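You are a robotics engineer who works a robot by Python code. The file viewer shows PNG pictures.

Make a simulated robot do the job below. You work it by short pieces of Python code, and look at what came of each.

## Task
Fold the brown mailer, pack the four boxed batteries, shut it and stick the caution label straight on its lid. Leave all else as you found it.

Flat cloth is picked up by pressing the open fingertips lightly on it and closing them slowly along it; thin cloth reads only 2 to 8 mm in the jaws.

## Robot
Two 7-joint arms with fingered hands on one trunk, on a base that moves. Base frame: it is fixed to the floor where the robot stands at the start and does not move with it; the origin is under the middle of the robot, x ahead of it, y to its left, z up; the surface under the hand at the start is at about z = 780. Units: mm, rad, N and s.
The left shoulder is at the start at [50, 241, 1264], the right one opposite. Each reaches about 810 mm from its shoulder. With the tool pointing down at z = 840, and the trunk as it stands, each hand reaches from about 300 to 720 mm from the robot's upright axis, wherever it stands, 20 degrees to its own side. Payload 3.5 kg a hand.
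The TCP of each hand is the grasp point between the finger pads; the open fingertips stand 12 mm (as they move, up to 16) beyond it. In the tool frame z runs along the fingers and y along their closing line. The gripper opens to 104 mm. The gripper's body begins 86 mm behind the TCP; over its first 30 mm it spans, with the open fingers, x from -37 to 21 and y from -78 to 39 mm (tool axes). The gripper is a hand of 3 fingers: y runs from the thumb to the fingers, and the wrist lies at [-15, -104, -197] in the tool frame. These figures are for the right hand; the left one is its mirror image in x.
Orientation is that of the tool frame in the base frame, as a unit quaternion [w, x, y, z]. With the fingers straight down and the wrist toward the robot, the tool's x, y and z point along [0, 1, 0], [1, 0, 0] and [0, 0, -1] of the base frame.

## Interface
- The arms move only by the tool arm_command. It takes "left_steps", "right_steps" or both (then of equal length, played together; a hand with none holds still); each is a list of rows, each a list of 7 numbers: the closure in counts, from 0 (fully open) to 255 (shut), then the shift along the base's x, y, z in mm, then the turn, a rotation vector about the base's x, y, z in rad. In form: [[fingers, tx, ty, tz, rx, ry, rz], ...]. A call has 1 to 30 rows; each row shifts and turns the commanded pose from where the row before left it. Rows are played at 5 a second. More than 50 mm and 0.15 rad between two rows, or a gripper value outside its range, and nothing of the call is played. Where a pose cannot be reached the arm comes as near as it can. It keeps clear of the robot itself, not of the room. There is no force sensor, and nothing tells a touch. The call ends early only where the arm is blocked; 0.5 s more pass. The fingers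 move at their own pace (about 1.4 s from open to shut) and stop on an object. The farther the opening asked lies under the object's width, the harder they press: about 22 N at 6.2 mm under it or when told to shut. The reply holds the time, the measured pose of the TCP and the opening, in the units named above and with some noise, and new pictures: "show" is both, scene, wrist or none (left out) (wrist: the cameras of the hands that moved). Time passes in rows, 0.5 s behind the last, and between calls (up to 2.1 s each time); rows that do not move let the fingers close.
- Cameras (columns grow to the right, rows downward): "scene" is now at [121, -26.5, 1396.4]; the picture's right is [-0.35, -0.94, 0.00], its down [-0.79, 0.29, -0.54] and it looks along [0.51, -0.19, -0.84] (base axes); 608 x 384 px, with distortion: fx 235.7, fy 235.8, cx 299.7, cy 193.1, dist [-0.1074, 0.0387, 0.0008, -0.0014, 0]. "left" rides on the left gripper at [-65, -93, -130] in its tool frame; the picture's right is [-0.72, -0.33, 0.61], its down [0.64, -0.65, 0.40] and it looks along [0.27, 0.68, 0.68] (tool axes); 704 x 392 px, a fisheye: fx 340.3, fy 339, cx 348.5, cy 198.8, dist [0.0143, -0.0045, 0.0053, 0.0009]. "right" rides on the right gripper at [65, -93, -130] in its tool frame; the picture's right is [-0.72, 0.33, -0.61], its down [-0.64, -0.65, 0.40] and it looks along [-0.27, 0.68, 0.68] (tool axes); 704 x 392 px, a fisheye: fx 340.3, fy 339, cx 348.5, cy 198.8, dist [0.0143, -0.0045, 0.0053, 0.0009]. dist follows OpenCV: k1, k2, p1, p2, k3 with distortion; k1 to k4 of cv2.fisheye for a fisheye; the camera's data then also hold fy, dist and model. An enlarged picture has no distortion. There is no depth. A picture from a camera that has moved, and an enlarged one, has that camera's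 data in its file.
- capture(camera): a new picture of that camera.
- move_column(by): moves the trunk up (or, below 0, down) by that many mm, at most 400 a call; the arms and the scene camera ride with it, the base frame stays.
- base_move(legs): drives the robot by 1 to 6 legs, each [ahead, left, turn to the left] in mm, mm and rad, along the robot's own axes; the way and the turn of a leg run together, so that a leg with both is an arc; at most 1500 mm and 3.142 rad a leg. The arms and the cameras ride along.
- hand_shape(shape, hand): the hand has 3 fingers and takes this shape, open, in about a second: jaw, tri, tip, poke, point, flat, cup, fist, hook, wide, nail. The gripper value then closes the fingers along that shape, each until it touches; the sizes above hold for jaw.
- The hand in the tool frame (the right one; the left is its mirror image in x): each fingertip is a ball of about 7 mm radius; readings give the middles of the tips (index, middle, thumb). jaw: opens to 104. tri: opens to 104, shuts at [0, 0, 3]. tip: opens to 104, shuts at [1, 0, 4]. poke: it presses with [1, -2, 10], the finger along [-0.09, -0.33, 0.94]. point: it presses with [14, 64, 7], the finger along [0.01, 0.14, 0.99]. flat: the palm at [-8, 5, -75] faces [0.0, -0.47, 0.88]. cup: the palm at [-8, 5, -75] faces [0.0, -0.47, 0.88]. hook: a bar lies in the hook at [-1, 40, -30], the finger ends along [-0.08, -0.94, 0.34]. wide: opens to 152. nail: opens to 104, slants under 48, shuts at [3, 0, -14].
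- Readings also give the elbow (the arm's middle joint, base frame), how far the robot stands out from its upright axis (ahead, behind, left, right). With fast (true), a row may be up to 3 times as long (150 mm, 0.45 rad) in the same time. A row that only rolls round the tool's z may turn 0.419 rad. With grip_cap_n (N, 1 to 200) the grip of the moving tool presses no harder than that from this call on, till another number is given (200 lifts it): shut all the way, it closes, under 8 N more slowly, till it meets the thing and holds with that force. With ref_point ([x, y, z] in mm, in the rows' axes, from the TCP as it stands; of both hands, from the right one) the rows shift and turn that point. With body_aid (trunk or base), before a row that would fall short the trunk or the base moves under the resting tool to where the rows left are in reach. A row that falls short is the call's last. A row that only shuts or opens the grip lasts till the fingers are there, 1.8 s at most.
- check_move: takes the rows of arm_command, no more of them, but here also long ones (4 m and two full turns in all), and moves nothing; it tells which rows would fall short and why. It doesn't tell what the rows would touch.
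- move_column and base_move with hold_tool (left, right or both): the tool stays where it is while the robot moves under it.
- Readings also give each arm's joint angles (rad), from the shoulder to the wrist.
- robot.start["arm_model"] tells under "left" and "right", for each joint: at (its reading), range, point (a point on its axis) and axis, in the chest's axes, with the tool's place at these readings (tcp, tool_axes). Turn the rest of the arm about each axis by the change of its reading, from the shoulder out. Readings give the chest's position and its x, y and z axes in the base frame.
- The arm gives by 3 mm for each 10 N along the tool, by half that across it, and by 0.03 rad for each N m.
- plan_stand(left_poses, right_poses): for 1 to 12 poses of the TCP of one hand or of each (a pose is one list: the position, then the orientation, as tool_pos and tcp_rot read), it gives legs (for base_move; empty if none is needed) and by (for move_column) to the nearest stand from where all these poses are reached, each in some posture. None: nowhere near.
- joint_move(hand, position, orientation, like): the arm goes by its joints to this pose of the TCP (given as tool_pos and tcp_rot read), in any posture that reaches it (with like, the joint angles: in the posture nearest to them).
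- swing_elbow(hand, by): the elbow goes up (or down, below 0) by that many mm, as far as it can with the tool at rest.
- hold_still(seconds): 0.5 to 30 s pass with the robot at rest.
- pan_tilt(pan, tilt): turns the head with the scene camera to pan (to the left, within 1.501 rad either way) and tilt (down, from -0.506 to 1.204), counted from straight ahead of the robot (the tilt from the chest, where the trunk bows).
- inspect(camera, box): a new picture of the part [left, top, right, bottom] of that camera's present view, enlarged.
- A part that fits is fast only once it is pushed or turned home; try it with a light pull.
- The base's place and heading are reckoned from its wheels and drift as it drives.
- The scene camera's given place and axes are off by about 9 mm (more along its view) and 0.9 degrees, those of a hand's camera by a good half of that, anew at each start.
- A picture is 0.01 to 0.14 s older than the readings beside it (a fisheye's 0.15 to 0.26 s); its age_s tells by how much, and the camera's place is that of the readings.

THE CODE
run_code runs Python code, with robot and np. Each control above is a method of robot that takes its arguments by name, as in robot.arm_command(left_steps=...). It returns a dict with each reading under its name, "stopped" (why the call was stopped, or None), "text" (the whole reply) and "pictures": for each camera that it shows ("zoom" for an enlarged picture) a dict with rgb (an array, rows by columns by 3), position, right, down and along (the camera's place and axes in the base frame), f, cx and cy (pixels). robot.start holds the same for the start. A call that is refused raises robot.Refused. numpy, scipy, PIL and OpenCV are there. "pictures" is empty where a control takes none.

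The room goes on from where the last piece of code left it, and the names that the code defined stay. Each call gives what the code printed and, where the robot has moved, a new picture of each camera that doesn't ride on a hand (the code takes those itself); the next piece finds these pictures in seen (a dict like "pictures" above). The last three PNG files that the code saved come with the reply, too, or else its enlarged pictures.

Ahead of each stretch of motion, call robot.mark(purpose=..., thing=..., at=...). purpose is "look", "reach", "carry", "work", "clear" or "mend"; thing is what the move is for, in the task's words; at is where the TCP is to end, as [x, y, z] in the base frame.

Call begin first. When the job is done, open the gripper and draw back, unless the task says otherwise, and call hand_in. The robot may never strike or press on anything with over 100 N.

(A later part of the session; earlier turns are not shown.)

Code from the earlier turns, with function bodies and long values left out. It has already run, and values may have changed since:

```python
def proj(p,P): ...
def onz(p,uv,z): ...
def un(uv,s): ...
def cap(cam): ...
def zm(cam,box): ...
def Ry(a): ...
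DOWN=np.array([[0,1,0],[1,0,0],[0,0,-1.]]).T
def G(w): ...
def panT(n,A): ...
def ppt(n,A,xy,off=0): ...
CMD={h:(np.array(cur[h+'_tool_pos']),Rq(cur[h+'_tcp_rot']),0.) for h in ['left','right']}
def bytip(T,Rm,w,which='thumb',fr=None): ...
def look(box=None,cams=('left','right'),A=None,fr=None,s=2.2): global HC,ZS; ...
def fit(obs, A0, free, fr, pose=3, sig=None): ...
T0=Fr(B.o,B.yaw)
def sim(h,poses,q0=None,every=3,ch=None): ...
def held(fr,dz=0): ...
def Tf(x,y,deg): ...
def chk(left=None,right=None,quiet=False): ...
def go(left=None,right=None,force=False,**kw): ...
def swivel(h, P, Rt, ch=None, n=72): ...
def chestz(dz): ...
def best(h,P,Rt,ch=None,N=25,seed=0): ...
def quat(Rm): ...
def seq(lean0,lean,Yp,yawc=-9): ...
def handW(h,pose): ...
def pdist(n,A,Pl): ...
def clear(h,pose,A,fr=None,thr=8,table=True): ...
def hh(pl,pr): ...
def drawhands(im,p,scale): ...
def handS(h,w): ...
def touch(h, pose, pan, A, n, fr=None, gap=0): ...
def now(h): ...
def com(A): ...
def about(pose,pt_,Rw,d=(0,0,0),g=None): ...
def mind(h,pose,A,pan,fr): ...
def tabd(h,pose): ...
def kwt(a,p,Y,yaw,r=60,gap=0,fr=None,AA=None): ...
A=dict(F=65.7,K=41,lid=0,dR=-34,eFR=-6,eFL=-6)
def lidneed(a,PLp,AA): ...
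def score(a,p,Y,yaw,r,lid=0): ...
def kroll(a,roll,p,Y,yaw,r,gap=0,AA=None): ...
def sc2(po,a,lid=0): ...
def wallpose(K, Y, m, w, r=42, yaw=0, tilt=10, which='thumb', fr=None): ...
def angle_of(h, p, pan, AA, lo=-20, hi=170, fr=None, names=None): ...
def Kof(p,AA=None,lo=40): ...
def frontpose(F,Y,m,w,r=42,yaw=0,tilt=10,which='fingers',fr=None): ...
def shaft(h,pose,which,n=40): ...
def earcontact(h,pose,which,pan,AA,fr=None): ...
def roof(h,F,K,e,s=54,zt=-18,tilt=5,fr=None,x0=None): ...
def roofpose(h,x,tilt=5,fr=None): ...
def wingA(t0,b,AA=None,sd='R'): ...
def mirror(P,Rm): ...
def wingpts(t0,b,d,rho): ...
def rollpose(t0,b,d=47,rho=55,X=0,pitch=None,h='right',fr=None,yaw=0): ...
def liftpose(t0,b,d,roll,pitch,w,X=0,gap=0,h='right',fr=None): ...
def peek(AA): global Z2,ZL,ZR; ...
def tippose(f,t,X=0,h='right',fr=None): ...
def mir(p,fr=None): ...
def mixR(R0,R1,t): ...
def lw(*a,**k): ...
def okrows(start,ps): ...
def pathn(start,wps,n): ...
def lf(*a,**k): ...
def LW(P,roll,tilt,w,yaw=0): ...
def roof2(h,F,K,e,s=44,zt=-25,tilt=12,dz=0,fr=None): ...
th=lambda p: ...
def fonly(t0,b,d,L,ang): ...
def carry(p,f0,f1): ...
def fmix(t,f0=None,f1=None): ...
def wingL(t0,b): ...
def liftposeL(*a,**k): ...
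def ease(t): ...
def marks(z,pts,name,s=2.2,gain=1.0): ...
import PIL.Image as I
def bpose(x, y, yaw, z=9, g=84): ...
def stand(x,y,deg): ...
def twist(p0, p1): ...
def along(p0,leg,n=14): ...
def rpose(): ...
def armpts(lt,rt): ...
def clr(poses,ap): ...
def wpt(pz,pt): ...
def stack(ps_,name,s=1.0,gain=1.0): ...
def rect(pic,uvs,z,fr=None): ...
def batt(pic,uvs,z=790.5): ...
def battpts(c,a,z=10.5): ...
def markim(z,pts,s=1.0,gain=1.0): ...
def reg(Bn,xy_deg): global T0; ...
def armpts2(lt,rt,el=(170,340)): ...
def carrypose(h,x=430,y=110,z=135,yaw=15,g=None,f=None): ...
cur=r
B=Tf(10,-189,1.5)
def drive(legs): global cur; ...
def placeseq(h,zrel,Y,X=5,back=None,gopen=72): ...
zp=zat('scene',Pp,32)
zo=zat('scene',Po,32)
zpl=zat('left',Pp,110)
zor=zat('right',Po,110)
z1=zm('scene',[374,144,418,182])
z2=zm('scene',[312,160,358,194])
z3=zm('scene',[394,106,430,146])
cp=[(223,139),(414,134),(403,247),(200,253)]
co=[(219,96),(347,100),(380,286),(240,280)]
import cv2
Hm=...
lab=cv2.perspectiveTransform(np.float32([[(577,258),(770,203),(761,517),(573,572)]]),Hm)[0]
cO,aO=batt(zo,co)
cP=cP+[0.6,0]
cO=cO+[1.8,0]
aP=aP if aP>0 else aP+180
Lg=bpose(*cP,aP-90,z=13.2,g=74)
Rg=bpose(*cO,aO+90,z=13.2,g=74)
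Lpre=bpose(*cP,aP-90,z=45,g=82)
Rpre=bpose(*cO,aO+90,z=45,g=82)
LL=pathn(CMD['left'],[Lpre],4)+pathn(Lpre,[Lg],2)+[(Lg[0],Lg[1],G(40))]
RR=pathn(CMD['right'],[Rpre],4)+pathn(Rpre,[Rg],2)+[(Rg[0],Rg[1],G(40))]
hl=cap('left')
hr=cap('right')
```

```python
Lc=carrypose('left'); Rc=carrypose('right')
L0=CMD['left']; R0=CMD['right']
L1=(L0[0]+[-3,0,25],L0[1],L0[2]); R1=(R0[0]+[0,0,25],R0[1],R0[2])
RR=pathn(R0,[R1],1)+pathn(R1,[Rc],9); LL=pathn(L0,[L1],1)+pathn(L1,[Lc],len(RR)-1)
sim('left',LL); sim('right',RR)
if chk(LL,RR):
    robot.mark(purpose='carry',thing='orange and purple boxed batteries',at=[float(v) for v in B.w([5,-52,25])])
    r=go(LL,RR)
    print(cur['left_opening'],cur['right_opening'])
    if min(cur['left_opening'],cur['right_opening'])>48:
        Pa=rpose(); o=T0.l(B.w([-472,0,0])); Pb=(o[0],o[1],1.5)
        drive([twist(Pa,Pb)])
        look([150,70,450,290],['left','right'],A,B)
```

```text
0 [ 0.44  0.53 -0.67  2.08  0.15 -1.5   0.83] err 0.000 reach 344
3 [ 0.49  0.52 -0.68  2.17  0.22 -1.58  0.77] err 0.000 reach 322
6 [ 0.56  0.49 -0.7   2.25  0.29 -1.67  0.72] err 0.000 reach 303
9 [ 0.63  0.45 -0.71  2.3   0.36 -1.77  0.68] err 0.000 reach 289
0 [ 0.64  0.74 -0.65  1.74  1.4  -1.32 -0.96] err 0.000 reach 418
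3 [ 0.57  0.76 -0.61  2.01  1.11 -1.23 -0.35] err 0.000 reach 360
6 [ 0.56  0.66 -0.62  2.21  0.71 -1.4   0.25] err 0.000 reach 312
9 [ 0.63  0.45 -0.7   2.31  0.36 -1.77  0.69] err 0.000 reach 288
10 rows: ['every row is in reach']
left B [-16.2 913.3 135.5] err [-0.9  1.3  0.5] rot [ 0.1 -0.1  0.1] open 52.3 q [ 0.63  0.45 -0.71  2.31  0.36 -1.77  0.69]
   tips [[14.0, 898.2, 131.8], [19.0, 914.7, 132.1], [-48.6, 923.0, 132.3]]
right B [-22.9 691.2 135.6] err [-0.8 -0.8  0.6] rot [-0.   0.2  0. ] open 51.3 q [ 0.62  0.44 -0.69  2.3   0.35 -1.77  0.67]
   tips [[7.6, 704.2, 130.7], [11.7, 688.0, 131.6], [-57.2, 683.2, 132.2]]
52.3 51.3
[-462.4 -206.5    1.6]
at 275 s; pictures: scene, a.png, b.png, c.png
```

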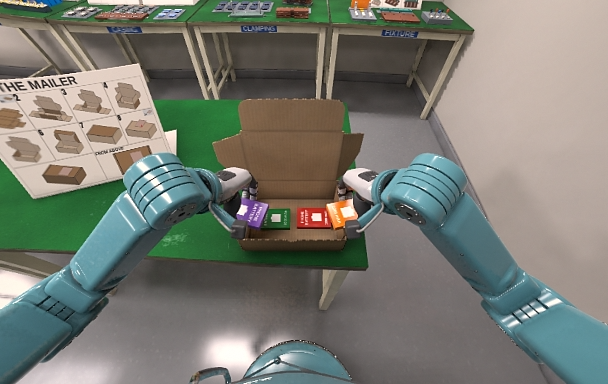

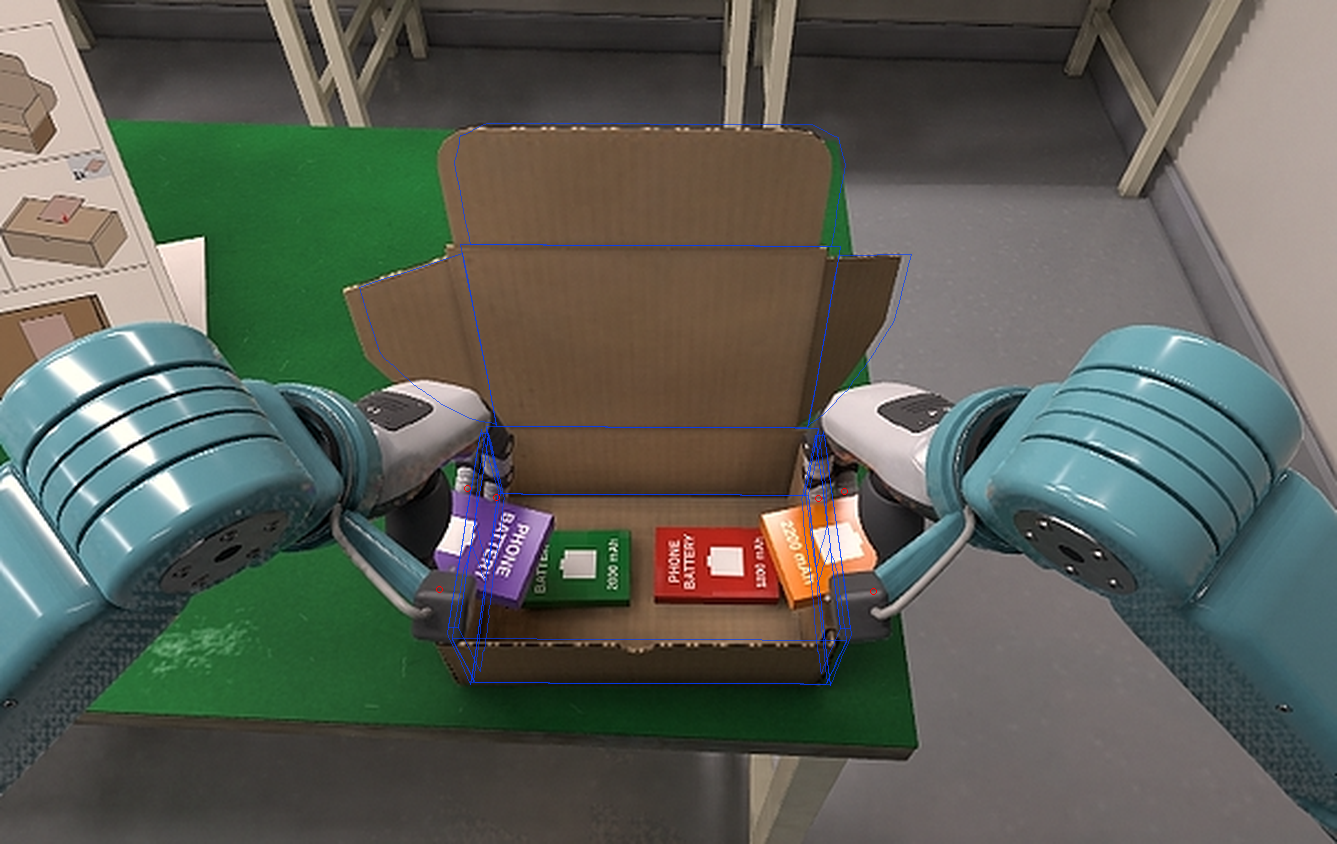

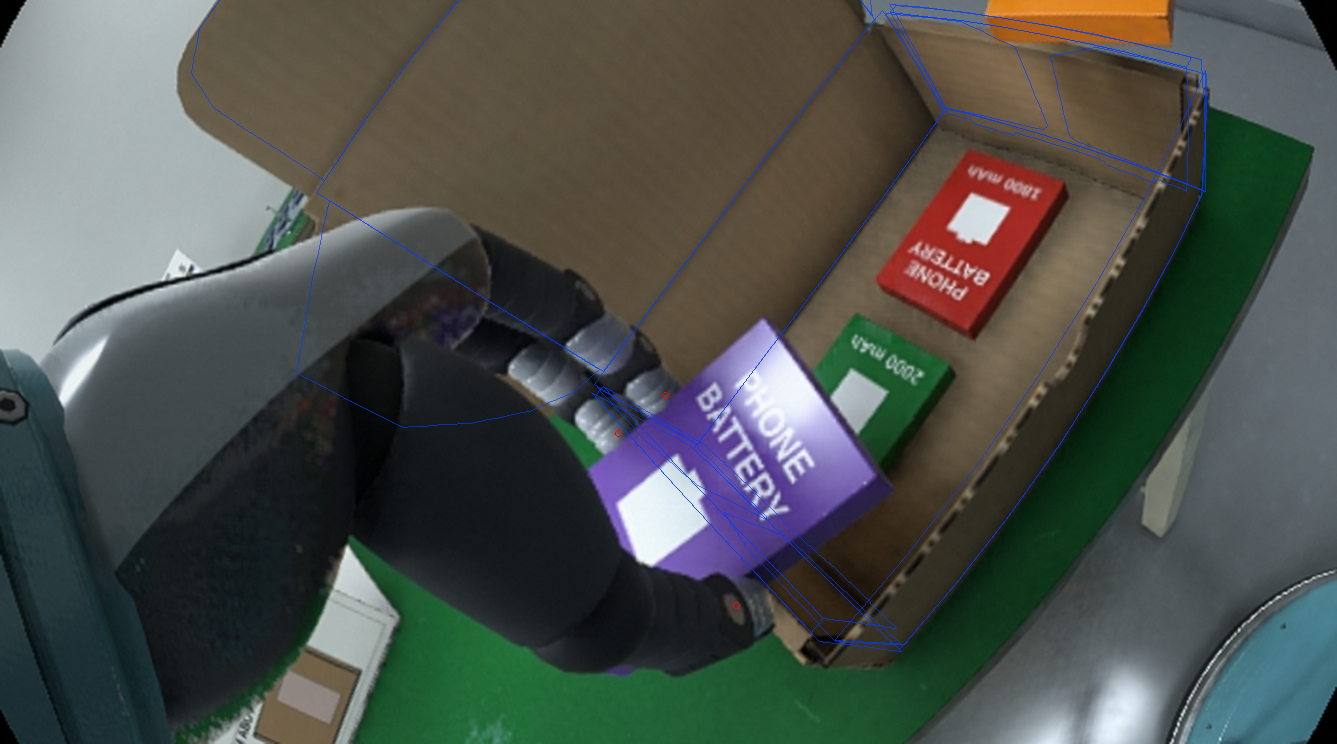

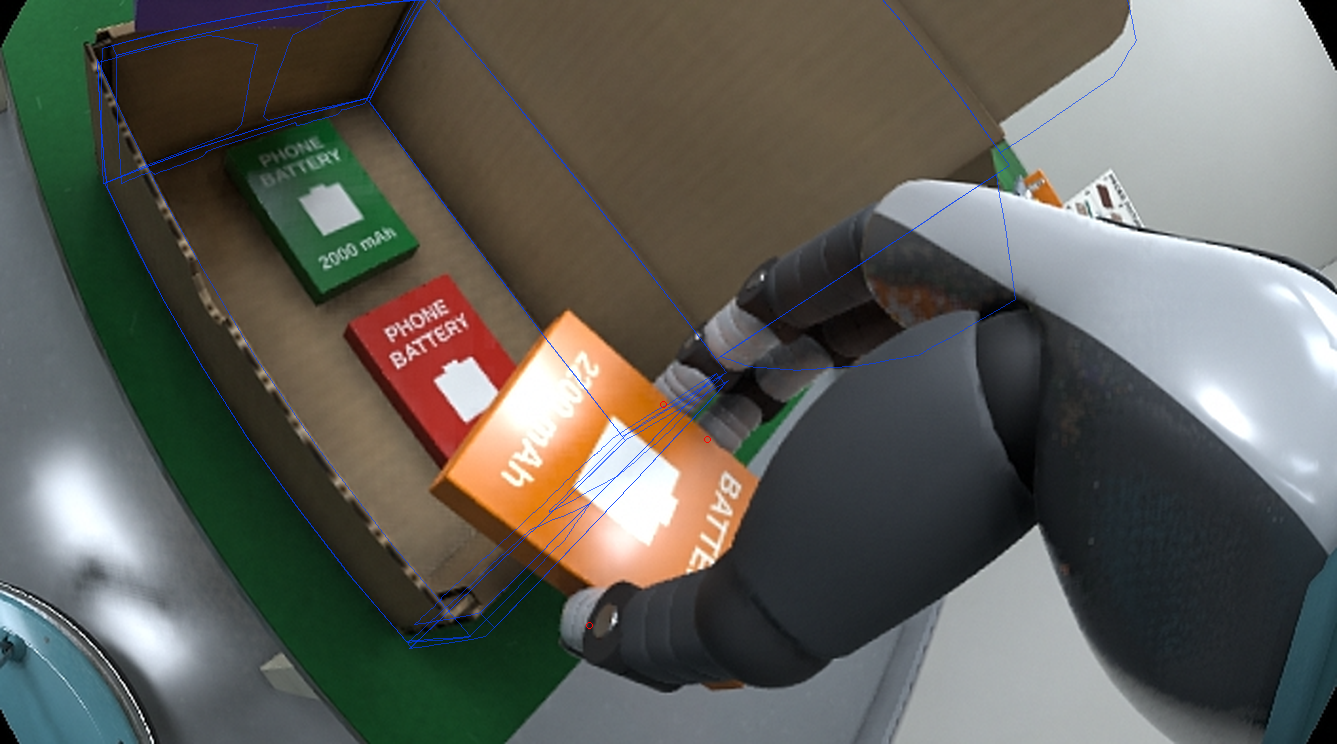

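```python
print(type(HC), list(HC) if isinstance(HC,dict) else len(HC))
obs=[(ZS,2.2,'lid',(303.17,110.83),(447,245)),(ZS,2.2,'lid',(303.17,-110.83),(827,247)),(ZS,2.2,'F',(-154.07,118.29),(441,643)),
     (ZS,2.2,'base',(-77.5,-119),(821,686)),(ZS,2.2,'base',(-77.5,119),(462,684)),(ZS,2.2,'dL',(272.85,177.9),(344,290)),(ZS,2.2,'dR',(272.85,-177.9),(902,256)),
     (HC['left'],1.9,'F',(-154.07,118.29),(822,664)),(HC['left'],1.9,'F',(-154.07,-118.29),(1207,91)),(HC['right'],1.9,'F',(-154.07,118.29),(86,46)),(HC['right'],1.9,'F',(-154.07,-118.29),(452,621))]
Bn,An=fit(obs,A,['F','lid','dR','dL'],B)
Pr_=np.array([B.l(onz(ZS,un(u,2.2),793)) for u in ((656,528),(655,598),(779,600))]); Pg_=np.array([B.l(onz(ZS,un(u,2.2),793)) for u in ((631,531),(630,601))])
print(np.round(Pr_,1),np.round(Pg_,1))
```

```text
<class 'dict'> ['left', 'right']
res [1.6 1.4 0.8 4.8 1.  3.  3.3 0.9 0.9 2.3 2.6]
pose in T [   8.3 -181.     0. ] yaw 1.5 pitch,roll [0. 0.] {'F': 86.5, 'K': 86.2, 'lid': -3.9, 'dR': -31.1, 'eFR': 90.0, 'eFL': 90.0, 'eKR': 90.0, 'oR': 90.0, 'tR': 90.0, 'iR': 90.0, 'eKL': 90.0, 'oL': 90.0, 'tL': 90.0, 'iL': 90.0, 'dL': 2.1}
[[ 39.1  -2.6  13. ]
 [-19.2  -2.4  13. ]
 [-20.4 -89.7  13. ]] [[ 36.4  16.   13. ]
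 [-21.7  15.1  13. ]]
at 275 s; pictures: none, as the robot has not moved
```

```python
reg(Tf(8.3,-181,1.5),(10,-189,1.5)); B=Tf(10,-189,1.5)
A.update(F=86.5,lid=-3.9,dR=-31.1,dL=2.1,tuck=0)
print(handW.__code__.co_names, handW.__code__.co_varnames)
hw=handW('right',(np.zeros(3),np.eye(3),G(60)))
print(type(hw), len(hw))
try:
    for x in hw: print(x)
except Exception as e: print(e)
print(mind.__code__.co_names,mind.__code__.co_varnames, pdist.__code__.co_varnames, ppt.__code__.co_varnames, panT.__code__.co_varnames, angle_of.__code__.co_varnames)
print(G(0),G(20),G(50),G(104))
```

```text
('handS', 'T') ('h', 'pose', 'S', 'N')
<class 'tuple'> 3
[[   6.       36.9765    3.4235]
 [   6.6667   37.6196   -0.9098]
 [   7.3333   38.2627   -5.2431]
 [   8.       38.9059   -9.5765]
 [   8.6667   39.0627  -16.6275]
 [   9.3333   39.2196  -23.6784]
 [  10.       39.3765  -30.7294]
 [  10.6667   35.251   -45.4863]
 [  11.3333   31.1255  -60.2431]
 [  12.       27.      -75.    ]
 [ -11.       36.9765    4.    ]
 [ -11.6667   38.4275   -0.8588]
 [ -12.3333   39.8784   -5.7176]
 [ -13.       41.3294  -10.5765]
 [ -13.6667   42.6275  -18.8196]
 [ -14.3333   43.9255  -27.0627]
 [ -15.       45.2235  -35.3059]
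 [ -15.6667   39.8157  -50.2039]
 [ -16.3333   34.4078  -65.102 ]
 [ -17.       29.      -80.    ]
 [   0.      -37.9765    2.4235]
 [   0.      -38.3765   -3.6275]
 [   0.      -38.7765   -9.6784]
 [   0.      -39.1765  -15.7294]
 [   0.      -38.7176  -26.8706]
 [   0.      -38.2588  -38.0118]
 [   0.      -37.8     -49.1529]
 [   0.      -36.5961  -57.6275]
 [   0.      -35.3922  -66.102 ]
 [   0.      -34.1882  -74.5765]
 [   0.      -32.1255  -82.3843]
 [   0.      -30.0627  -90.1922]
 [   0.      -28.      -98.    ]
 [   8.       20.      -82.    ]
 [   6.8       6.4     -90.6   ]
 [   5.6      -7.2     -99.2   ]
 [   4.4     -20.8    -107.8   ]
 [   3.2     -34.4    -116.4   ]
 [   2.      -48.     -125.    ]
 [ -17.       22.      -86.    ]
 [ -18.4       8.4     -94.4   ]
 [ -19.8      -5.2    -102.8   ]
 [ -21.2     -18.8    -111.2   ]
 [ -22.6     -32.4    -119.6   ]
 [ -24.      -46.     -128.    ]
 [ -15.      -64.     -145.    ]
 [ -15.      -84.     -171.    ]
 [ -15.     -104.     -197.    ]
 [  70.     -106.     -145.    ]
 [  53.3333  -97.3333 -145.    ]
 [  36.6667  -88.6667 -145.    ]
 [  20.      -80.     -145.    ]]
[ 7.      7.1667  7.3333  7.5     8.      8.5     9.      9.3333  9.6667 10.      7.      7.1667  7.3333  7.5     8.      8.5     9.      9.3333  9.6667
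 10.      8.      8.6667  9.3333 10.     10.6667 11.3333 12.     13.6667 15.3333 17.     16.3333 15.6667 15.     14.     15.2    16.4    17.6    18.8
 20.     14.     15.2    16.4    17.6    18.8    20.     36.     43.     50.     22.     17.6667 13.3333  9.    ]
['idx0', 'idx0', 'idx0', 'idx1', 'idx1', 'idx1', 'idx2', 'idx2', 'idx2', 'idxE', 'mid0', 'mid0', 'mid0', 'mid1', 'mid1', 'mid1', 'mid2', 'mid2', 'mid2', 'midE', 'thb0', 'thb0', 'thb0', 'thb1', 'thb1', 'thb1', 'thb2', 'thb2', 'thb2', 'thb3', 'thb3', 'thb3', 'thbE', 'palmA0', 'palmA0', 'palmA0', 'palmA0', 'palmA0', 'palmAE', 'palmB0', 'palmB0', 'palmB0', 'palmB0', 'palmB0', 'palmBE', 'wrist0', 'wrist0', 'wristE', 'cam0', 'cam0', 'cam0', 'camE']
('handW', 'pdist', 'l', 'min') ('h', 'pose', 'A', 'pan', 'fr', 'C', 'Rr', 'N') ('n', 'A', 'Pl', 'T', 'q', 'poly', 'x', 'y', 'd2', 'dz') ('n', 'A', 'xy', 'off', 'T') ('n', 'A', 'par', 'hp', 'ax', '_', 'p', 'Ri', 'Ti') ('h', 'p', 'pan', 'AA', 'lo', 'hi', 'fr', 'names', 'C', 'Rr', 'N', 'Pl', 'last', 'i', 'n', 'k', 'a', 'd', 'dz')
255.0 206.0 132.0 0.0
at 275 s; pictures: none, as the robot has not moved
```

```python
def lidaxes(AA):
    o=ppt('lid',AA,(154.567,0)); e=ppt('lid',AA,(254.567,0))-o; e/=np.linalg.norm(e)
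    ey=np.array([0,1.,0]); ed=np.cross(e,ey)
    return o,e,ed
o,es,ed=lidaxes(A); print(o,es,ed, ppt('lid',A,(303.17,0)), ppt('lid',A,(303.17,0),1), ppt('lid',A,(303.17,0),-1))
t_=bytip(np.array([10,20,30.]),DOWN,40,fr=B); print(B.l(t_[0]),B.R.T@t_[1],t_[2])
for w in (10,25,45,70):
    C,Rr,N=handW('right',(np.zeros(3),np.eye(3),G(w)))
    print(w,[ (N[i],np.round(C[i,1:]).tolist()) for i in (0,3,6,9,10,13,16,19,20,23,26,29)])
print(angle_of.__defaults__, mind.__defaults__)
```

```text
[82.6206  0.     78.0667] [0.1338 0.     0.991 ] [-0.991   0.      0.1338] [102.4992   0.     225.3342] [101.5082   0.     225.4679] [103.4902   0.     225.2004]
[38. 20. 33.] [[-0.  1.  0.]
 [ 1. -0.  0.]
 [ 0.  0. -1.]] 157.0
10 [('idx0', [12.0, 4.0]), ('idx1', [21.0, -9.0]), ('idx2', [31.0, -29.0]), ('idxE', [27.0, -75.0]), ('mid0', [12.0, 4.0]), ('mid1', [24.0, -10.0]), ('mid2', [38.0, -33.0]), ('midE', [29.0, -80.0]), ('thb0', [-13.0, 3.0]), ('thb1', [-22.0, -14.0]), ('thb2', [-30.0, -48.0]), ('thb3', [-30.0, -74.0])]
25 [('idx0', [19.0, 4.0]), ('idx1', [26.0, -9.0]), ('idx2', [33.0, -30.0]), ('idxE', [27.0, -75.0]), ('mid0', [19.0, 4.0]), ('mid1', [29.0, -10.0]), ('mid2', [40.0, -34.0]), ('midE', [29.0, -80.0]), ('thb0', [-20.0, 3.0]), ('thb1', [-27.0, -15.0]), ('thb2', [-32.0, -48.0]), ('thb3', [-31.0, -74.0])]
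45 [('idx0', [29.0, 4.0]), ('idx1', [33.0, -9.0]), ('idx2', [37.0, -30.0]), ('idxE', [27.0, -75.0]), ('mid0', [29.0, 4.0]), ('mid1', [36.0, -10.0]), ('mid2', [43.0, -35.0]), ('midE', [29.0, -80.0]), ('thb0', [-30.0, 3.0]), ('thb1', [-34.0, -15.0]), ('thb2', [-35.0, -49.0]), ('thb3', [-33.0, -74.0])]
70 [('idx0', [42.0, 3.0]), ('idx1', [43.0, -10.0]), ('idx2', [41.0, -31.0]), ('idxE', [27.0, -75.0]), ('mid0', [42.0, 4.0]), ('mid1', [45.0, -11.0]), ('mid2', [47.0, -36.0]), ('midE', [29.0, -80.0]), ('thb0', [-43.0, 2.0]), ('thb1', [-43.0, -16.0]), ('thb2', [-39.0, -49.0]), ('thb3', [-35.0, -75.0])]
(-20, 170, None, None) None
at 275 s; pictures: none, as the robot has not moved
```

```python
def shrink(h,pose):
    C,Rr,N=handW(h,pose); Rr=Rr.copy()
    for i,n in enumerate(N):
        if n[:3] in('idx','mid') and n[3] in '2E': Rr[i]-=2.0
    return C,Rr,N
def dense(h,pose,parts=('idx','mid')):
    C,Rr,N=shrink(h,pose); Cs=[];Rs=[];Ns=[]
    for i in range(len(N)):
        if N[i][:3] in parts:
            Cs.append(C[i]);Rs.append(Rr[i]);Ns.append(N[i])
            if i+1<len(N) and N[i+1][:3]==N[i][:3] and not N[i].endswith('E'):
                for t in (0.33,0.66): Cs.append(C[i]*(1-t)+C[i+1]*t);Rs.append(Rr[i]*(1-t)+Rr[i+1]*t);Ns.append(N[i])
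    return np.array(Cs),np.array(Rs),Ns
def pd(pan,AA,Pl):
    r=pdist(pan,AA,Pl); return r[0] if isinstance(r,tuple) else r
def gap(h,pose,pan,AA,parts=('idx','mid'),fr=None):
    fr=fr or B
    C,Rr,N=dense(h,pose,parts); d=pd(pan,AA,np.array([fr.l(c) for c in C]))-Rr-1
    i=int(np.argmin(d)); return float(d[i]),N[i]
def pushangle(h,pose,pan,AA,hi=175,lo=-60,parts=('idx','mid','pal'),start=None):
    # smallest panel angle (from start downward) free of the digits
    a=start
    while a>lo:
        A2=dict(AA); A2[pan]=a
        g,n=gap(h,pose,pan,A2,parts)
        if g<0: return a,n
        a-=0.5
    return None,None
lean=np.degrees(np.arctan2(es[0],es[2])); print(lean)
YT=-20
Cc=ppt('lid',A,(303.17,YT))
def tuckpose(prel,w,rot=0,along_=-4,off=9.5):
    T=Cc+es*along_+ed*off
    p=bytip(T,Ry(-(prel-lean))@DOWN,w,fr=B)
    return p
for w in (25,32,40):
    for prel in (15,20,25,30,35,45,60,70):
        p=tuckpose(prel,w)
        print(w,prel,pushangle('right',p,'tuck',A,start=prel-10),np.round(gap('right',p,'tuck',dict(A,tuck=max(0,prel-27)),('pal',))[0],1),np.round(gap('right',p,'lid',A,('thb',))[0],1),end=' | ')
    print()
```

```text
7.68748658024944
25 15 (-8.5, 'idx2') 1.4 -0.5 | 25 20 (-3.5, 'idx2') 1.2 -0.5 | 25 25 (1.0, 'idx2') 3.6 -0.5 | 25 30 (6.0, 'idx2') 5.8 -0.4 | 25 35 (10.5, 'idx2') 6.7 -0.4 | 25 45 (20.0, 'idx2') 8.3 -0.4 | 25 60 (33.0, 'idx2') 10.6 -0.3 | 25 70 (42.0, 'idx2') 11.9 -0.3 | 
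32 15 (-12.0, 'idx2') 3.0 -0.5 | 32 20 (-7.5, 'idx2') 2.6 -0.5 | 32 25 (-2.5, 'idx2') 3.9 -0.5 | 32 30 (2.0, 'idx2') 5.6 -0.4 | 32 35 (7.0, 'idx2') 6.5 -0.4 | 32 45 (16.0, 'idx2') 8.3 -0.4 | 32 60 (29.5, 'idx2') 10.7 -0.3 | 32 70 (37.5, 'idx2') 12.2 -0.2 | 
40 15 (-17.0, 'idx2') 4.9 -0.4 | 40 20 (-12.0, 'idx2') 4.5 -0.4 | 40 25 (-7.0, 'idx2') 4.8 -0.4 | 40 30 (-2.5, 'idx2') 6.2 -0.3 | 40 35 (2.0, 'idx2') 7.1 -0.3 | 40 45 (11.5, 'idx2') 8.9 -0.2 | 40 60 (24.0, 'idx2') 11.4 -0.2 | 40 70 (32.5, 'idx2') 13.0 -0.1 |
at 275 s; pictures: none, as the robot has not moved
```

```python
from scipy.spatial.transform import Rotation as Rot
def rotax(ax,deg): return Rot.from_rotvec(np.radians(deg)*np.array(ax,float)/np.linalg.norm(ax)).as_matrix()
eY=np.array([0,1.,0])
def flapR(psi,lam,es=es,ed=ed):
    z=eY; y=-ed; x=np.cross(y,z); R0=np.column_stack([x,y,z])
    sg=1 if (rotax(y,5)@z)@es<0 else -1
    R1=rotax(y,sg*lam)@R0
    sg2=1 if (rotax(es,5)@eY)@ed<0 else -1
    return rotax(es,sg2*psi)@R1
def flappose(psi,w,lam=25,st=72,inb=3,d=9.5):
    T=o+es*st+ed*d+eY*(-110.83+inb)
    return bytip(T,flapR(psi,lam),w,fr=B)
for w in (25,35,45):
    for psi in (0,15,30,45,60,70,80):
        p=flappose(psi,w); a,n=pushangle('right',p,'dR',A,start=psi-15,lo=-70)
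        print(w,psi,a,n,'pal',np.round(gap('right',p,'dR',dict(A,dR=a),('pal',))[0],1),'thb',np.round(gap('right',p,'lid',A,('thb',))[0],1),np.round(gap('right',p,'dR',dict(A,dR=a),('thb',))[0],1),'fing-lid',np.round(gap('right',p,'lid',A)[0],1),end=' | ')
    print()
for psi in (0,30,60,75):
    p=flappose(psi,30); print(psi,np.round(B.l(p[0]+p[1]@np.array([-15,-104,-197]))),np.round(B.l(p[0]+p[1]@np.array([70,-106,-145]))))
ps_=pathn(CMD['right'],[(flappose(0,30)[0]+B.R@np.array([-20,-90,0]),flappose(0,30)[1],G(40))],10)+[flappose(psi,30) for psi in range(0,80,5)]
sim('right',ps_)
```

```text
25 0 -15 palmA0 pal -4.5 thb -0.6 -0.2 fing-lid 21.4 | 25 15 0 palmA0 pal -2.3 thb -0.5 -0.1 fing-lid 21.2 | 25 30 15 palmA0 pal -0.0 thb -0.4 -0.0 fing-lid 21.2 | 25 45 18.0 idx2 pal 2.5 thb -0.4 0.0 fing-lid 22.1 | 25 60 30.5 idx2 pal 6.0 thb -0.3 -0.2 fing-lid 23.8 | 25 70 39.0 idx2 pal 8.0 thb -0.3 -0.7 fing-lid 25.2 | 25 80 47.0 idx2 pal 10.2 thb -0.3 -1.3 fing-lid 26.8 | 
35 0 -15 palmA0 pal -2.2 thb -0.5 -0.1 fing-lid 31.5 | 35 15 0 palmA0 pal -0.1 thb -0.4 -0.0 fing-lid 31.2 | 35 30 -1.5 idx2 pal 2.6 thb -0.3 0.1 fing-lid 31.3 | 35 45 11.5 idx2 pal 6.3 thb -0.3 0.1 fing-lid 32.2 | 35 60 24.0 idx2 pal 10.1 thb -0.2 0.1 fing-lid 33.8 | 35 70 32.5 idx2 pal 12.4 thb -0.2 -0.2 fing-lid 35.2 | 35 80 40.0 idx2 pal 15.2 thb -0.2 -0.6 fing-lid 36.8 | 
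45 0 -15.5 palmA0 pal -0.0 thb -0.6 -0.4 fing-lid 41.4 | 45 15 -22.0 idx2 pal 3.6 thb -0.5 -0.1 fing-lid 41.1 | 45 30 -8.5 idx2 pal 7.3 thb -0.4 -0.0 fing-lid 41.2 | 45 45 4.0 idx2 pal 11.7 thb -0.3 0.1 fing-lid 42.1 | 45 60 16.0 idx2 pal 16.3 thb -0.2 0.2 fing-lid 43.7 | 45 70 23.5 idx2 pal 19.6 thb -0.2 0.1 fing-lid 45.1 | 45 80 30.0 idx2 pal 23.7 thb -0.1 -0.0 fing-lid 46.6 | 
0 [  12. -295.  232.] [  17. -212.  287.]
30 [ -70. -230.  243.] [ -23. -157.  292.]
60 [-109. -131.  248.] [-31. -88. 293.]
75 [-108.  -78.  248.] [-22. -55. 292.]
0 [ 0.58  0.47 -0.58  2.26  0.46 -1.67  0.67] err 0.000 reach 299
3 [ 0.49  0.5  -0.31  2.09  0.76 -1.43  0.64] err 0.000 reach 342
6 [ 0.46  0.47 -0.12  1.84  1.05 -1.27  0.56] err 0.000 reach 397
9 [ 0.5   0.4   0.01  1.55  1.3  -1.2   0.46] err 0.000 reach 455
12 [ 0.47  0.24 -0.14  1.71  0.89 -1.03  0.8 ] err 0.000 reach 424
15 [ 0.36  0.13 -0.13  1.9   0.47 -1.02  1.08] err 0.000 reach 384
18 [ 0.27 -0.05 -0.15  2.01  0.03 -1.06  1.27] err 0.000 reach 360
21 [ 0.2  -0.25 -0.18  2.03 -0.43 -1.04  1.42] err 0.000 reach 355
24 [ 0.17 -0.4  -0.26  1.96 -0.88 -1.05  1.69] err 0.001 reach 371
25 [ 0.19 -0.4  -0.3   1.92 -1.01 -1.12  1.82] err 0.001 reach 380
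at 275 s; pictures: none, as the robot has not moved
```

```python
def flapco(alpha,w,psi0,lam=20,st=80,outb=2,d=9.5,psi=None):
    fd=-eY*np.cos(np.radians(alpha))+ed*np.sin(np.radians(alpha)); fn=eY*np.sin(np.radians(alpha))+ed*np.cos(np.radians(alpha))
    T=o+es*st+eY*(-110.83)+fd*outb+fn*d
    return bytip(T,flapR(psi0+alpha if psi is None else psi,lam),w,fr=B),B.R@fd,B.R@fn
for w in (22,28,35):
    for psi0 in (20,25,30,35):
        p=flapco(0,w,psi0)[0]; a,n=pushangle('right',p,'dR',A,start=10,lo=-70,parts=('idx','mid'))
        print(w,psi0,a,n,'pal',np.round(gap('right',p,'dR',dict(A,dR=0),('pal',))[0],1),end=' | ')
    print()
p,fd,fn=flapco(2,50,22,d=14)
Lpre=mir((p[0]+fd*105,p[1],G(50)))
print(np.round(B.l(Lpre[0])),clear('left',Lpre,A,B,thr=25))
La,_=placeseq('left',24.8,51.7,X=8,back=CMD['left'])
rel=(La[-1][0],La[-1][1],G(72)); up=(B.w([3,55,112]),rel[1],G(72))
midp=(B.w([5,165,160]),mixR(rel[1],Lpre[1],0.6),G(58))
Lb=[rel]+pathn(rel,[up],2)+pathn(up,[midp,Lpre],9)
for q in Lb: print(clear('left',q,A,B,thr=12),end=';')
print(); sim('left',La+Lb); print(len(La+Lb)); chk(La+Lb,None)
```

```text
22 20 -7.0 idx2 pal 4.7 | 22 25 -2.5 idx2 pal 6.3 | 22 30 2.0 idx2 pal 9.6 | 22 35 6.0 idx2 pal 13.9 | 
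28 20 -10.5 idx2 pal 6.0 | 28 25 -6.0 idx2 pal 6.9 | 28 30 -2.0 idx2 pal 9.5 | 28 35 2.5 idx2 pal 13.4 | 
35 20 -15.0 idx2 pal 7.7 | 35 25 -10.5 idx2 pal 8.1 | 35 30 -6.5 idx2 pal 9.9 | 35 35 -3.0 idx2 pal 13.3 | 
[105. 233. 157.] []
['base+:mid0 12'];[];[];[];[];[];[];[];[];[];[];[];
0 [ 0.66  0.38 -0.76  2.22  0.26 -1.78  0.75] err 0.000 reach 311
3 [ 0.65  0.25 -0.86  1.94  0.06 -1.67  0.89] err 0.000 reach 375
6 [ 0.59  0.26 -0.89  1.85  0.01 -1.53  0.92] err 0.001 reach 396
9 [ 0.63  0.31 -0.69  2.14  0.18 -1.75  0.9 ] err 0.000 reach 330
12 [ 0.38  0.47 -0.28  2.29  0.47 -1.49  1.  ] err 0.000 reach 293
15 [ 0.2   0.47  0.03  2.13  0.77 -1.13  0.97] err 0.000 reach 331
17 [ 0.32  0.42  0.09  1.78  1.   -0.93  0.85] err 0.000 reach 411
18
18 rows: ['every row is in reach']
at 275 s; pictures: scene
```

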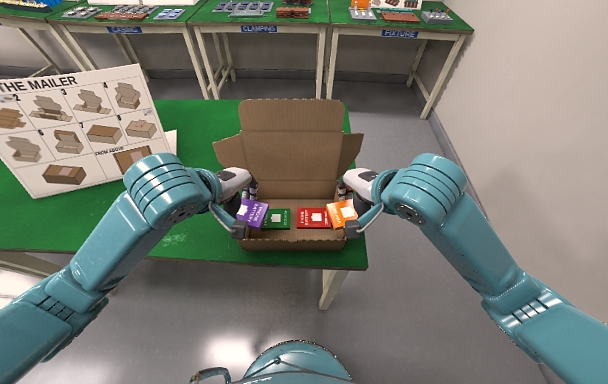

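```python
Ra,_=placeseq('right',24.8,-53.3,X=8,back=CMD['right'])
robot.mark(purpose='carry',thing='purple boxed battery',at=[float(v) for v in La[-1][0]])
r=go(La,None)
robot.mark(purpose='clear',thing='purple boxed battery',at=[float(v) for v in Lpre[0]])
r=go(Lb[:3],None)
LL=Lb[3:]; RR=[CMD['right']]*(len(LL)-len(Ra))+Ra
print(len(LL),len(RR),min(hh(l,r_) if not isinstance(hh(l,r_),tuple) else hh(l,r_)[0] for l,r_ in zip(LL,RR)))
robot.mark(purpose='carry',thing='orange boxed battery',at=[float(v) for v in Ra[-1][0]])
if chk(LL,RR):
    r=go(LL,RR)
    look([150,70,450,290],['left','right'],A,B)
```

```text
left B [ 8.4 51.7 25.8] err [ 0.4 -0.   1. ] rot [ 0.2 -0.1 -0.3] open 52.5 q [ 0.58  0.26 -0.87  1.85  0.   -1.52  0.9 ]
   tips [[41.2, 44.2, 21.6], [42.3, 63.3, 22.0], [-25.5, 51.9, 22.5]]
right B [ -43.  -122.4  135.4] err [-0.5  0.   0.4] rot [0. 0. 0.] open 50.6 q [ 0.62  0.44 -0.69  2.3   0.36 -1.77  0.67]
   tips [[-14.4, -108.3, 131.2], [-8.3, -124.5, 131.4], [-76.6, -131.9, 133.0]]
left B [  4.2  54.9 113.2] err [ 1.2 -0.1  1.2] rot [ 0.2 -0.1 -0.3] open 72.8 q [ 0.7   0.23 -0.81  2.03  0.1  -1.8   0.85]
   tips [[46.7, 48.6, 109.4], [47.4, 65.6, 108.8], [-39.3, 55.3, 110.0]]
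right B [ -42.6 -122.3  135. ] err [-0.1  0.1  0. ] rot [0. 0. 0.] open 50.6 q [ 0.62  0.44 -0.69  2.3   0.36 -1.77  0.67]
   tips [[-14.0, -108.2, 130.8], [-7.9, -124.4, 131.0], [-76.2, -131.8, 132.6]]
9 9 75
9 rows: ['every row is in reach']
left B [105.2 232.8 157.8] err [ 0.6 -0.4  0.9] rot [0.1 0.1 0.1] open 49.9 q [ 0.32  0.4   0.1   1.78  0.99 -0.95  0.84]
   tips [[136.8, 240.8, 157.8], [133.0, 246.2, 142.1], [76.0, 217.0, 160.1]]
right B [  7.4 -52.6  26.8] err [-0.6  0.7  2. ] rot [ 0.1 -0.2  0. ] open 51.6 q [ 0.64  0.23 -0.96  1.81  0.01 -1.54  0.97]
   tips [[38.7, -46.5, 22.8], [38.9, -64.1, 23.0], [-27.5, -53.0, 24.2]]
at 281 s; pictures: scene, a.png, b.png, c.png
```

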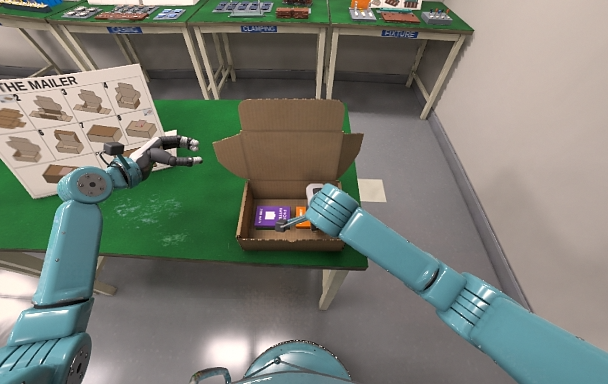

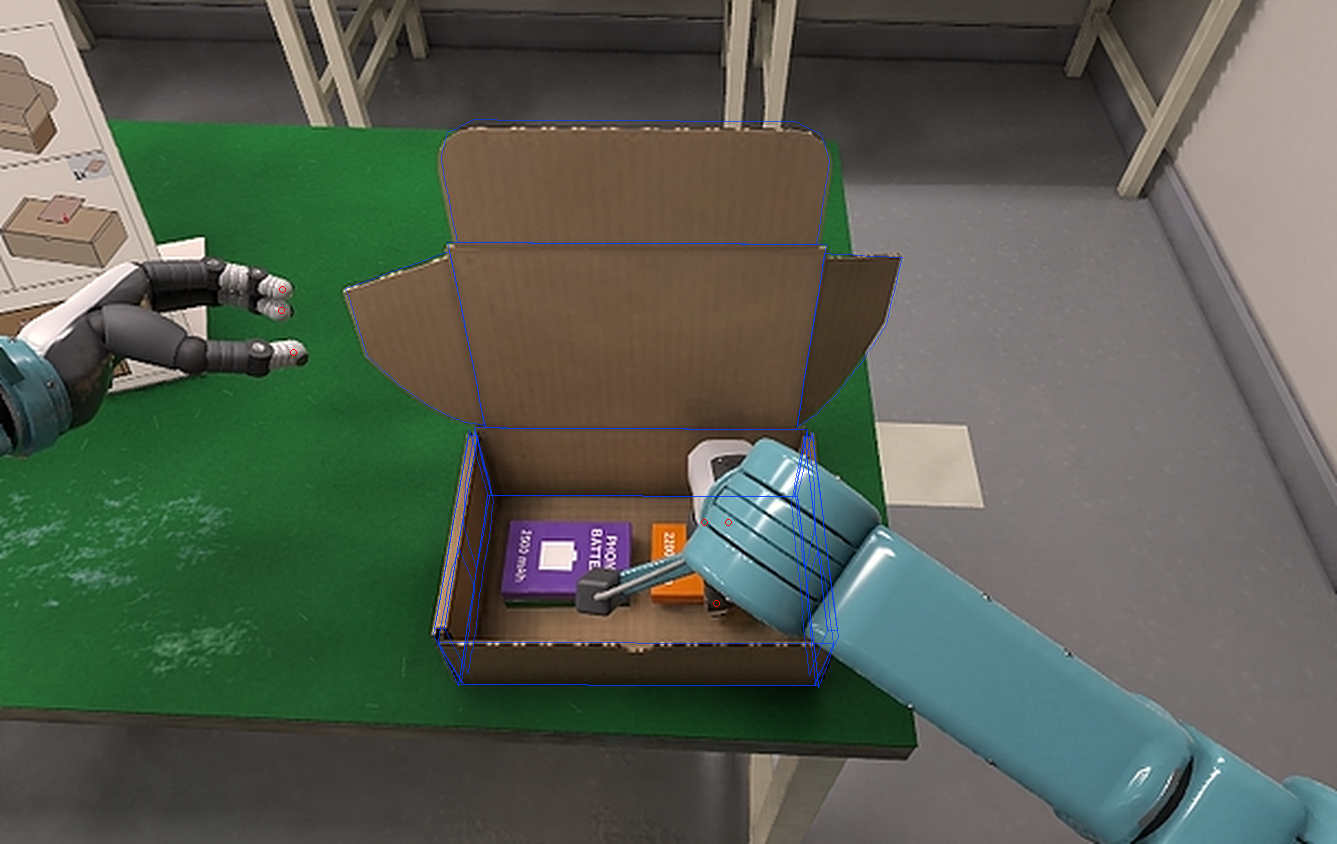

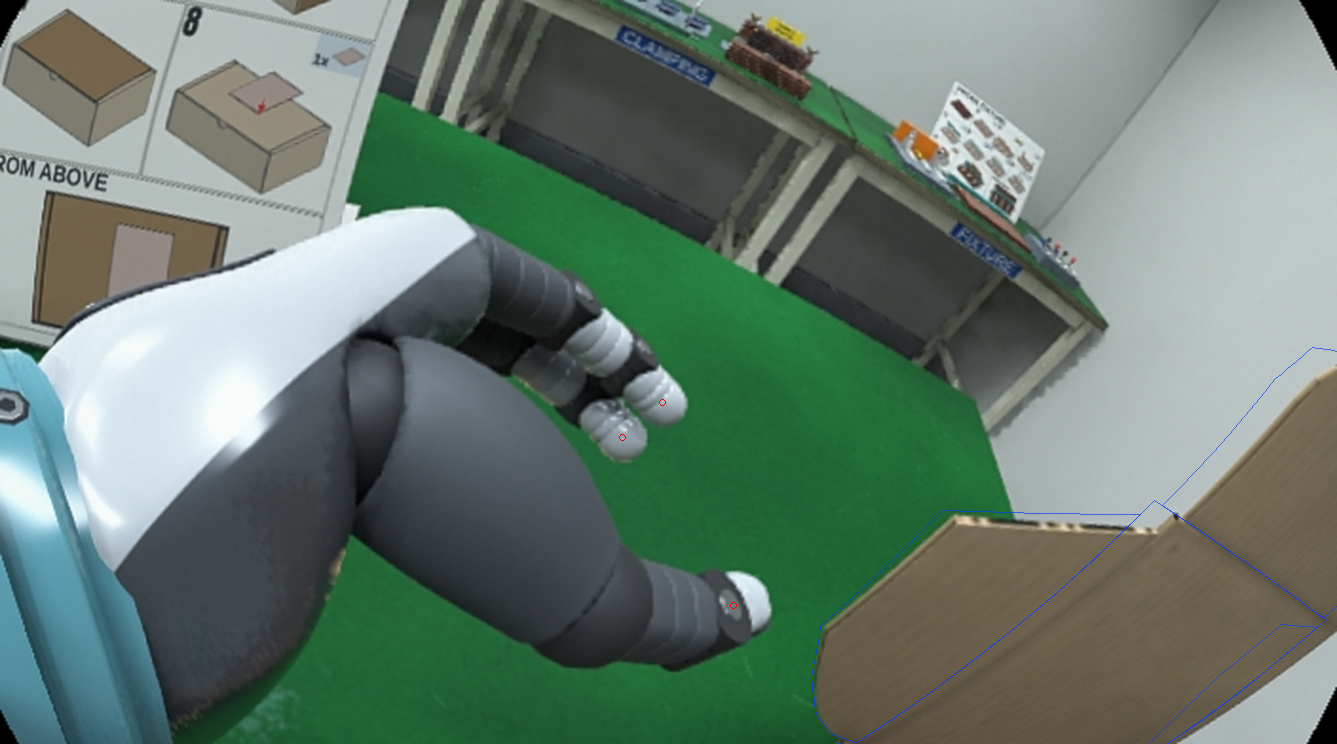

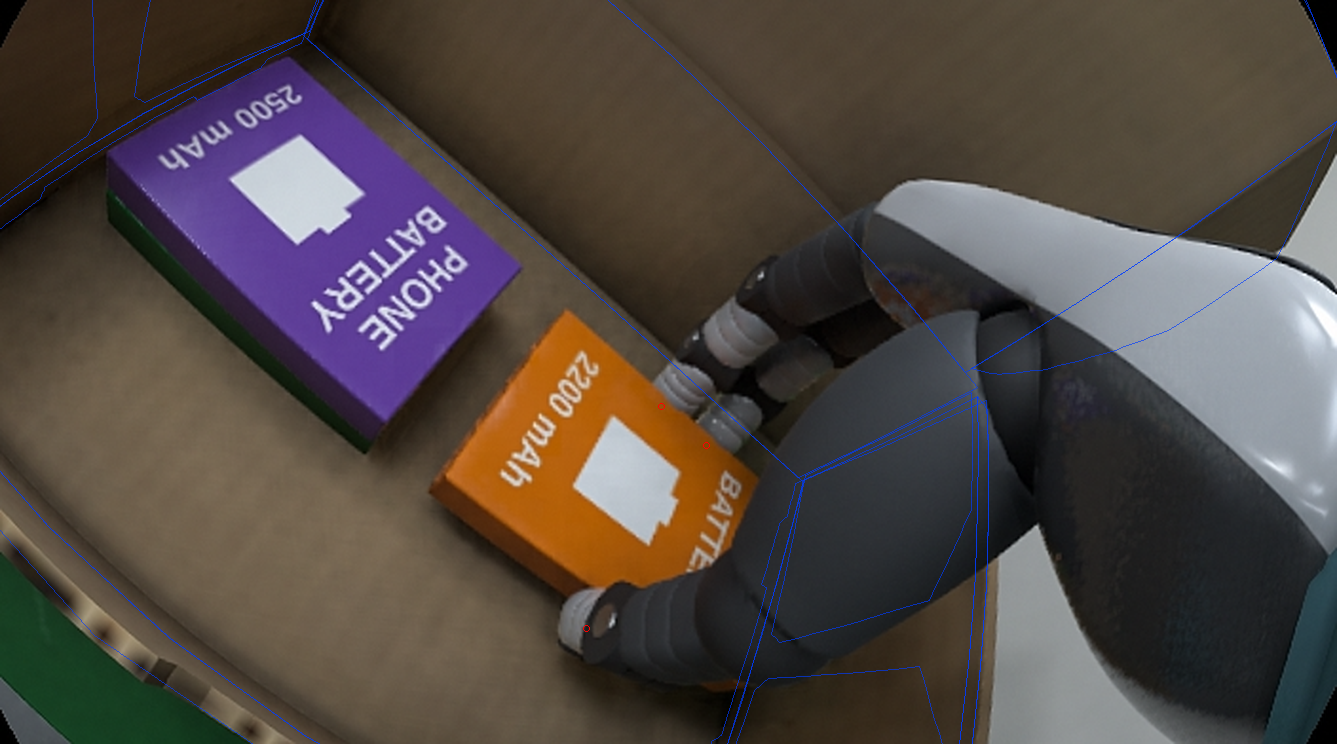

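```python
obs=[(ZS,2.2,'lid',(303.17,110.83),(448,245)),(ZS,2.2,'lid',(303.17,-110.83),(827,247)),(ZS,2.2,'F',(-154.07,118.29),(441,643)),
     (ZS,2.2,'dL',(272.85,177.9),(344,290)),(ZS,2.2,'dR',(272.85,-177.9),(902,256)),
     (HC['left'],1.9,'lid',(303.17,110.83),(1178,515)),(HC['left'],1.9,'dL',(272.85,177.9),(957,518)),(HC['left'],1.9,'dL',(220.67,177.9),(823,632)),(HC['left'],1.9,'dL',(297.2,110.83),(1159,532))]
_,An=fit(obs,A,['lid','dR','dL'],B,pose=0)
for k in ('lid','dR','dL'): A[k]=float(An[k])
for u in ((640,128),): 
    for th in (-2,0,2,4): print(th,np.round((np.array(proj(ZS,B.w(ppt('tuck',dict(A,tuck=th),(375.73,0))))).ravel()[:2]+0.5)*2.2-0.5))
o,es,ed=lidaxes(A); lean=np.degrees(np.arctan2(es[0],es[2])); print(lean)
flapR.__defaults__=(es,ed)
Cc=ppt('lid',A,(303.17,YT))
def tuckco(theta,w,prel0,below=4,off=9.5):
    a=np.radians(theta); td=es*np.cos(a)+ed*np.sin(a); tn=-es*np.sin(a)+ed*np.cos(a)
    T=Cc-es*below+ed*off
    if theta>0:  # keep the thumb in the corner
        dn=(T-Cc)@tn
        if dn<9.5: T=T-es*min(6,(9.5-dn)/max(np.sin(a),0.3))
    return bytip(T,Ry(-(prel0+theta-lean))@DOWN,w,fr=B)
def tuckang(p,start): return pushangle('right',p,'tuck',A,start=start,parts=('idx','mid'))
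for th in (0,15,30,45,50):
    p=tuckco(th,30,28); print(th,tuckang(p,th+15),np.round(gap('right',p,'tuck',dict(A,tuck=th),('pal',))[0],1),clear('right',p,dict(A,tuck=th),B,thr=6))
```

```text
res [2.7 2.8 0.8 2.9 3.9 6.4 3.6 0.8 5. ]
pose in T [  10. -189.    0.] yaw 1.5 pitch,roll [0. 0.] {'F': 86.5, 'K': 86.2, 'lid': -2.2, 'dR': -32.0, 'eFR': 90.0, 'eFL': 90.0, 'eKR': 90.0, 'oR': 90.0, 'tR': 90.0, 'iR': 90.0, 'eKL': 90.0, 'oL': 90.0, 'tL': 90.0, 'iL': 90.0, 'dL': 0.5, 'tuck': 0.0}
-2 [634. 124.]
0 [634. 126.]
2 [634. 129.]
4 [634. 131.]
5.985796359446379
0 (1.0, 'idx2') 5.9 ['lid+:thb0 1', 'tuck-:idx2 -3']
15 (15.5, 'idx2') 8.5 ['lid+:thb0 1', 'tuck-:idx2 -2']
30 (28.5, 'idx2') 10.9 ['lid+:thb0 1', 'tuck-:idx2 0']
45 (41.5, 'idx2') 12.9 ['lid+:thb0 1', 'tuck+:thb0 1']
50 (46.0, 'idx2') 13.4 ['lid+:thb0 1', 'tuck+:thb0 1']
at 281 s; pictures: none, as the robot has not moved
```

```python
def tooloc(p,Pb): return p[1].T@(B.w(Pb)-p[0])
p50=tuckco(50,30,28)
E=tooloc(p50,ppt('tuck',dict(A,tuck=46),(375.73,YT))); print(E)
def edgepose(pan,xy,ang,Rm,w,E,h='right',inter=0.5):
    AA=dict(A); AA[pan]=ang
    Pt=B.w(ppt(pan,AA,xy)); Rw=B.R@Rm
    def mk(y): return (Pt-Rw@np.array([E[0],y,E[2]]),Rw,G(w))
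    y=E[1]-15
    while gap(h,mk(y),pan,AA)[0]>-inter and y<60: y+=0.25
    return mk(y),y,gap(h,mk(y),pan,AA)[1]
tb=[]
for th,prel,w in ((55,81,40),(64,83,50),(73,85,60),(82,87,70),(91,88,78)):
    p,y,n=edgepose('tuck',(375.73,YT),th,Ry(-(prel-lean))@DOWN,w,E); tb.append(p)
    print(th,y,n,np.round(B.l(p[0])),clear('right',p,dict(A,tuck=th),B,thr=25), 'wrist',np.round(B.l(p[0]+p[1]@np.array([-15,-104,-197]))))
# way in
pin=tuckco(0,30,24,off=11.5)
pabove=bytip(Cc+es*86+ed*20,Ry(-(22-lean))@DOWN,50,fr=B)
pent=bytip(Cc+es*40+ed*17,Ry(-(23-lean))@DOWN,44,fr=B)
R0=CMD['right']; rel=(R0[0],R0[1],G(72)); up=(B.w([2,-50,115]),R0[1],G(72))
up2=(B.w([20,-30,270]),Ry(0)@B.R@Ry(-10)@DOWN,G(55)); up3=(B.w([45,-22,322]),pabove[1],G(50))
way=[rel]+pathn(rel,[up],2)+pathn(up,[up2,up3,pabove],7)
print(np.round(B.l(pabove[0])))
for q in way: print(clear('right',q,A,B,thr=12),end=';')
print()
ent=pathn(pabove,[pent,pin],3)
for q in ent: print(clear('right',q,A,B,thr=8),end=';')
ta=[tuckco(th,30,28) for th in (0,7,14,21,28,35,42,50)]
print(); sim('right',way+ent+ta+tb,every=2); print(len(way+ent+ta+tb)); chk(None,way+ent+ta+tb)
```

```text
[ -0.      21.7592 -50.163 ]
55 23.259221187297086 idx2 [ 86. -20. 238.] ['lid+:thb0 6', 'tuck-:idx2 1'] wrist [-131.  -35.  188.]
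64 24.009221187297086 idx2 [ 80. -20. 230.] ['lid+:thb0 11', 'tuck-:idx2 1'] wrist [-135.  -35.  173.]
73 25.009221187297086 idx2 [ 76. -20. 220.] ['lid+:thb0 13', 'tuck-:idx2 1'] wrist [-137.  -35.  156.]
82 26.009221187297086 idx2 [ 73. -20. 210.] ['lid+:thb0 14', 'tuck-:idx2 0'] wrist [-138.  -35.  138.]
91 26.759221187297086 idx2 [ 72. -20. 199.] ['F-:cam0 14', 'lid+:thb0 14', 'tuck-:idx2 -0'] wrist [-138.  -35.  123.]
[118. -20. 325.]
['base+:mid0 12'];[];[];[];[];[];[];[];[];[];
[];['tuck+:thb0 6'];['lid+:thb0 3', 'tuck-:idx2 0'];
0 [ 0.64  0.23 -0.95  1.8   0.01 -1.54  0.97] err 0.000 reach 405
2 [ 0.76  0.18 -0.89  1.97  0.1  -1.82  0.92] err 0.000 reach 368
4 [ 0.9   0.1  -0.86  2.05  0.1  -1.99  0.9 ] err 0.000 reach 350
5 [ 1.06  0.11 -0.9   2.05  0.2  -2.01  0.98] err 0.046 reach 351
6 [ 1.28  0.18 -1.01  2.03  0.4  -2.01  1.16] err 0.020 reach 355
8 [ 1.4   0.14 -1.    1.86  0.39 -1.91  1.09] err 0.000 reach 392
10 [ 1.37  0.15 -1.03  1.71  0.34 -1.73  1.06] err 0.000 reach 424
12 [ 1.25  0.2  -1.12  1.77  0.22 -1.65  1.14] err 0.000 reach 413
14 [ 1.21  0.24 -1.21  1.86  0.01 -1.61  1.22] err 0.000 reach 393
16 [ 1.16  0.28 -1.34  1.92 -0.3  -1.57  1.34] err 0.000 reach 379
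18 [ 1.12  0.3  -1.47  1.91 -0.62 -1.54  1.47] err 0.000 reach 383
20 [ 1.08  0.29 -1.59  1.8  -0.96 -1.55  1.63] err 0.000 reach 406
22 [ 1.04  0.28 -1.65  1.73 -1.1  -1.58  1.71] err 0.000 reach 420
24 [ 1.01  0.26 -1.7   1.63 -1.21 -1.62  1.8 ] err 0.000 reach 439
25 [ 0.99  0.24 -1.71  1.58 -1.24 -1.63  1.83] err 0.000 reach 448
26
26 rows: ['every row is in reach']
at 281 s; pictures: scene
```

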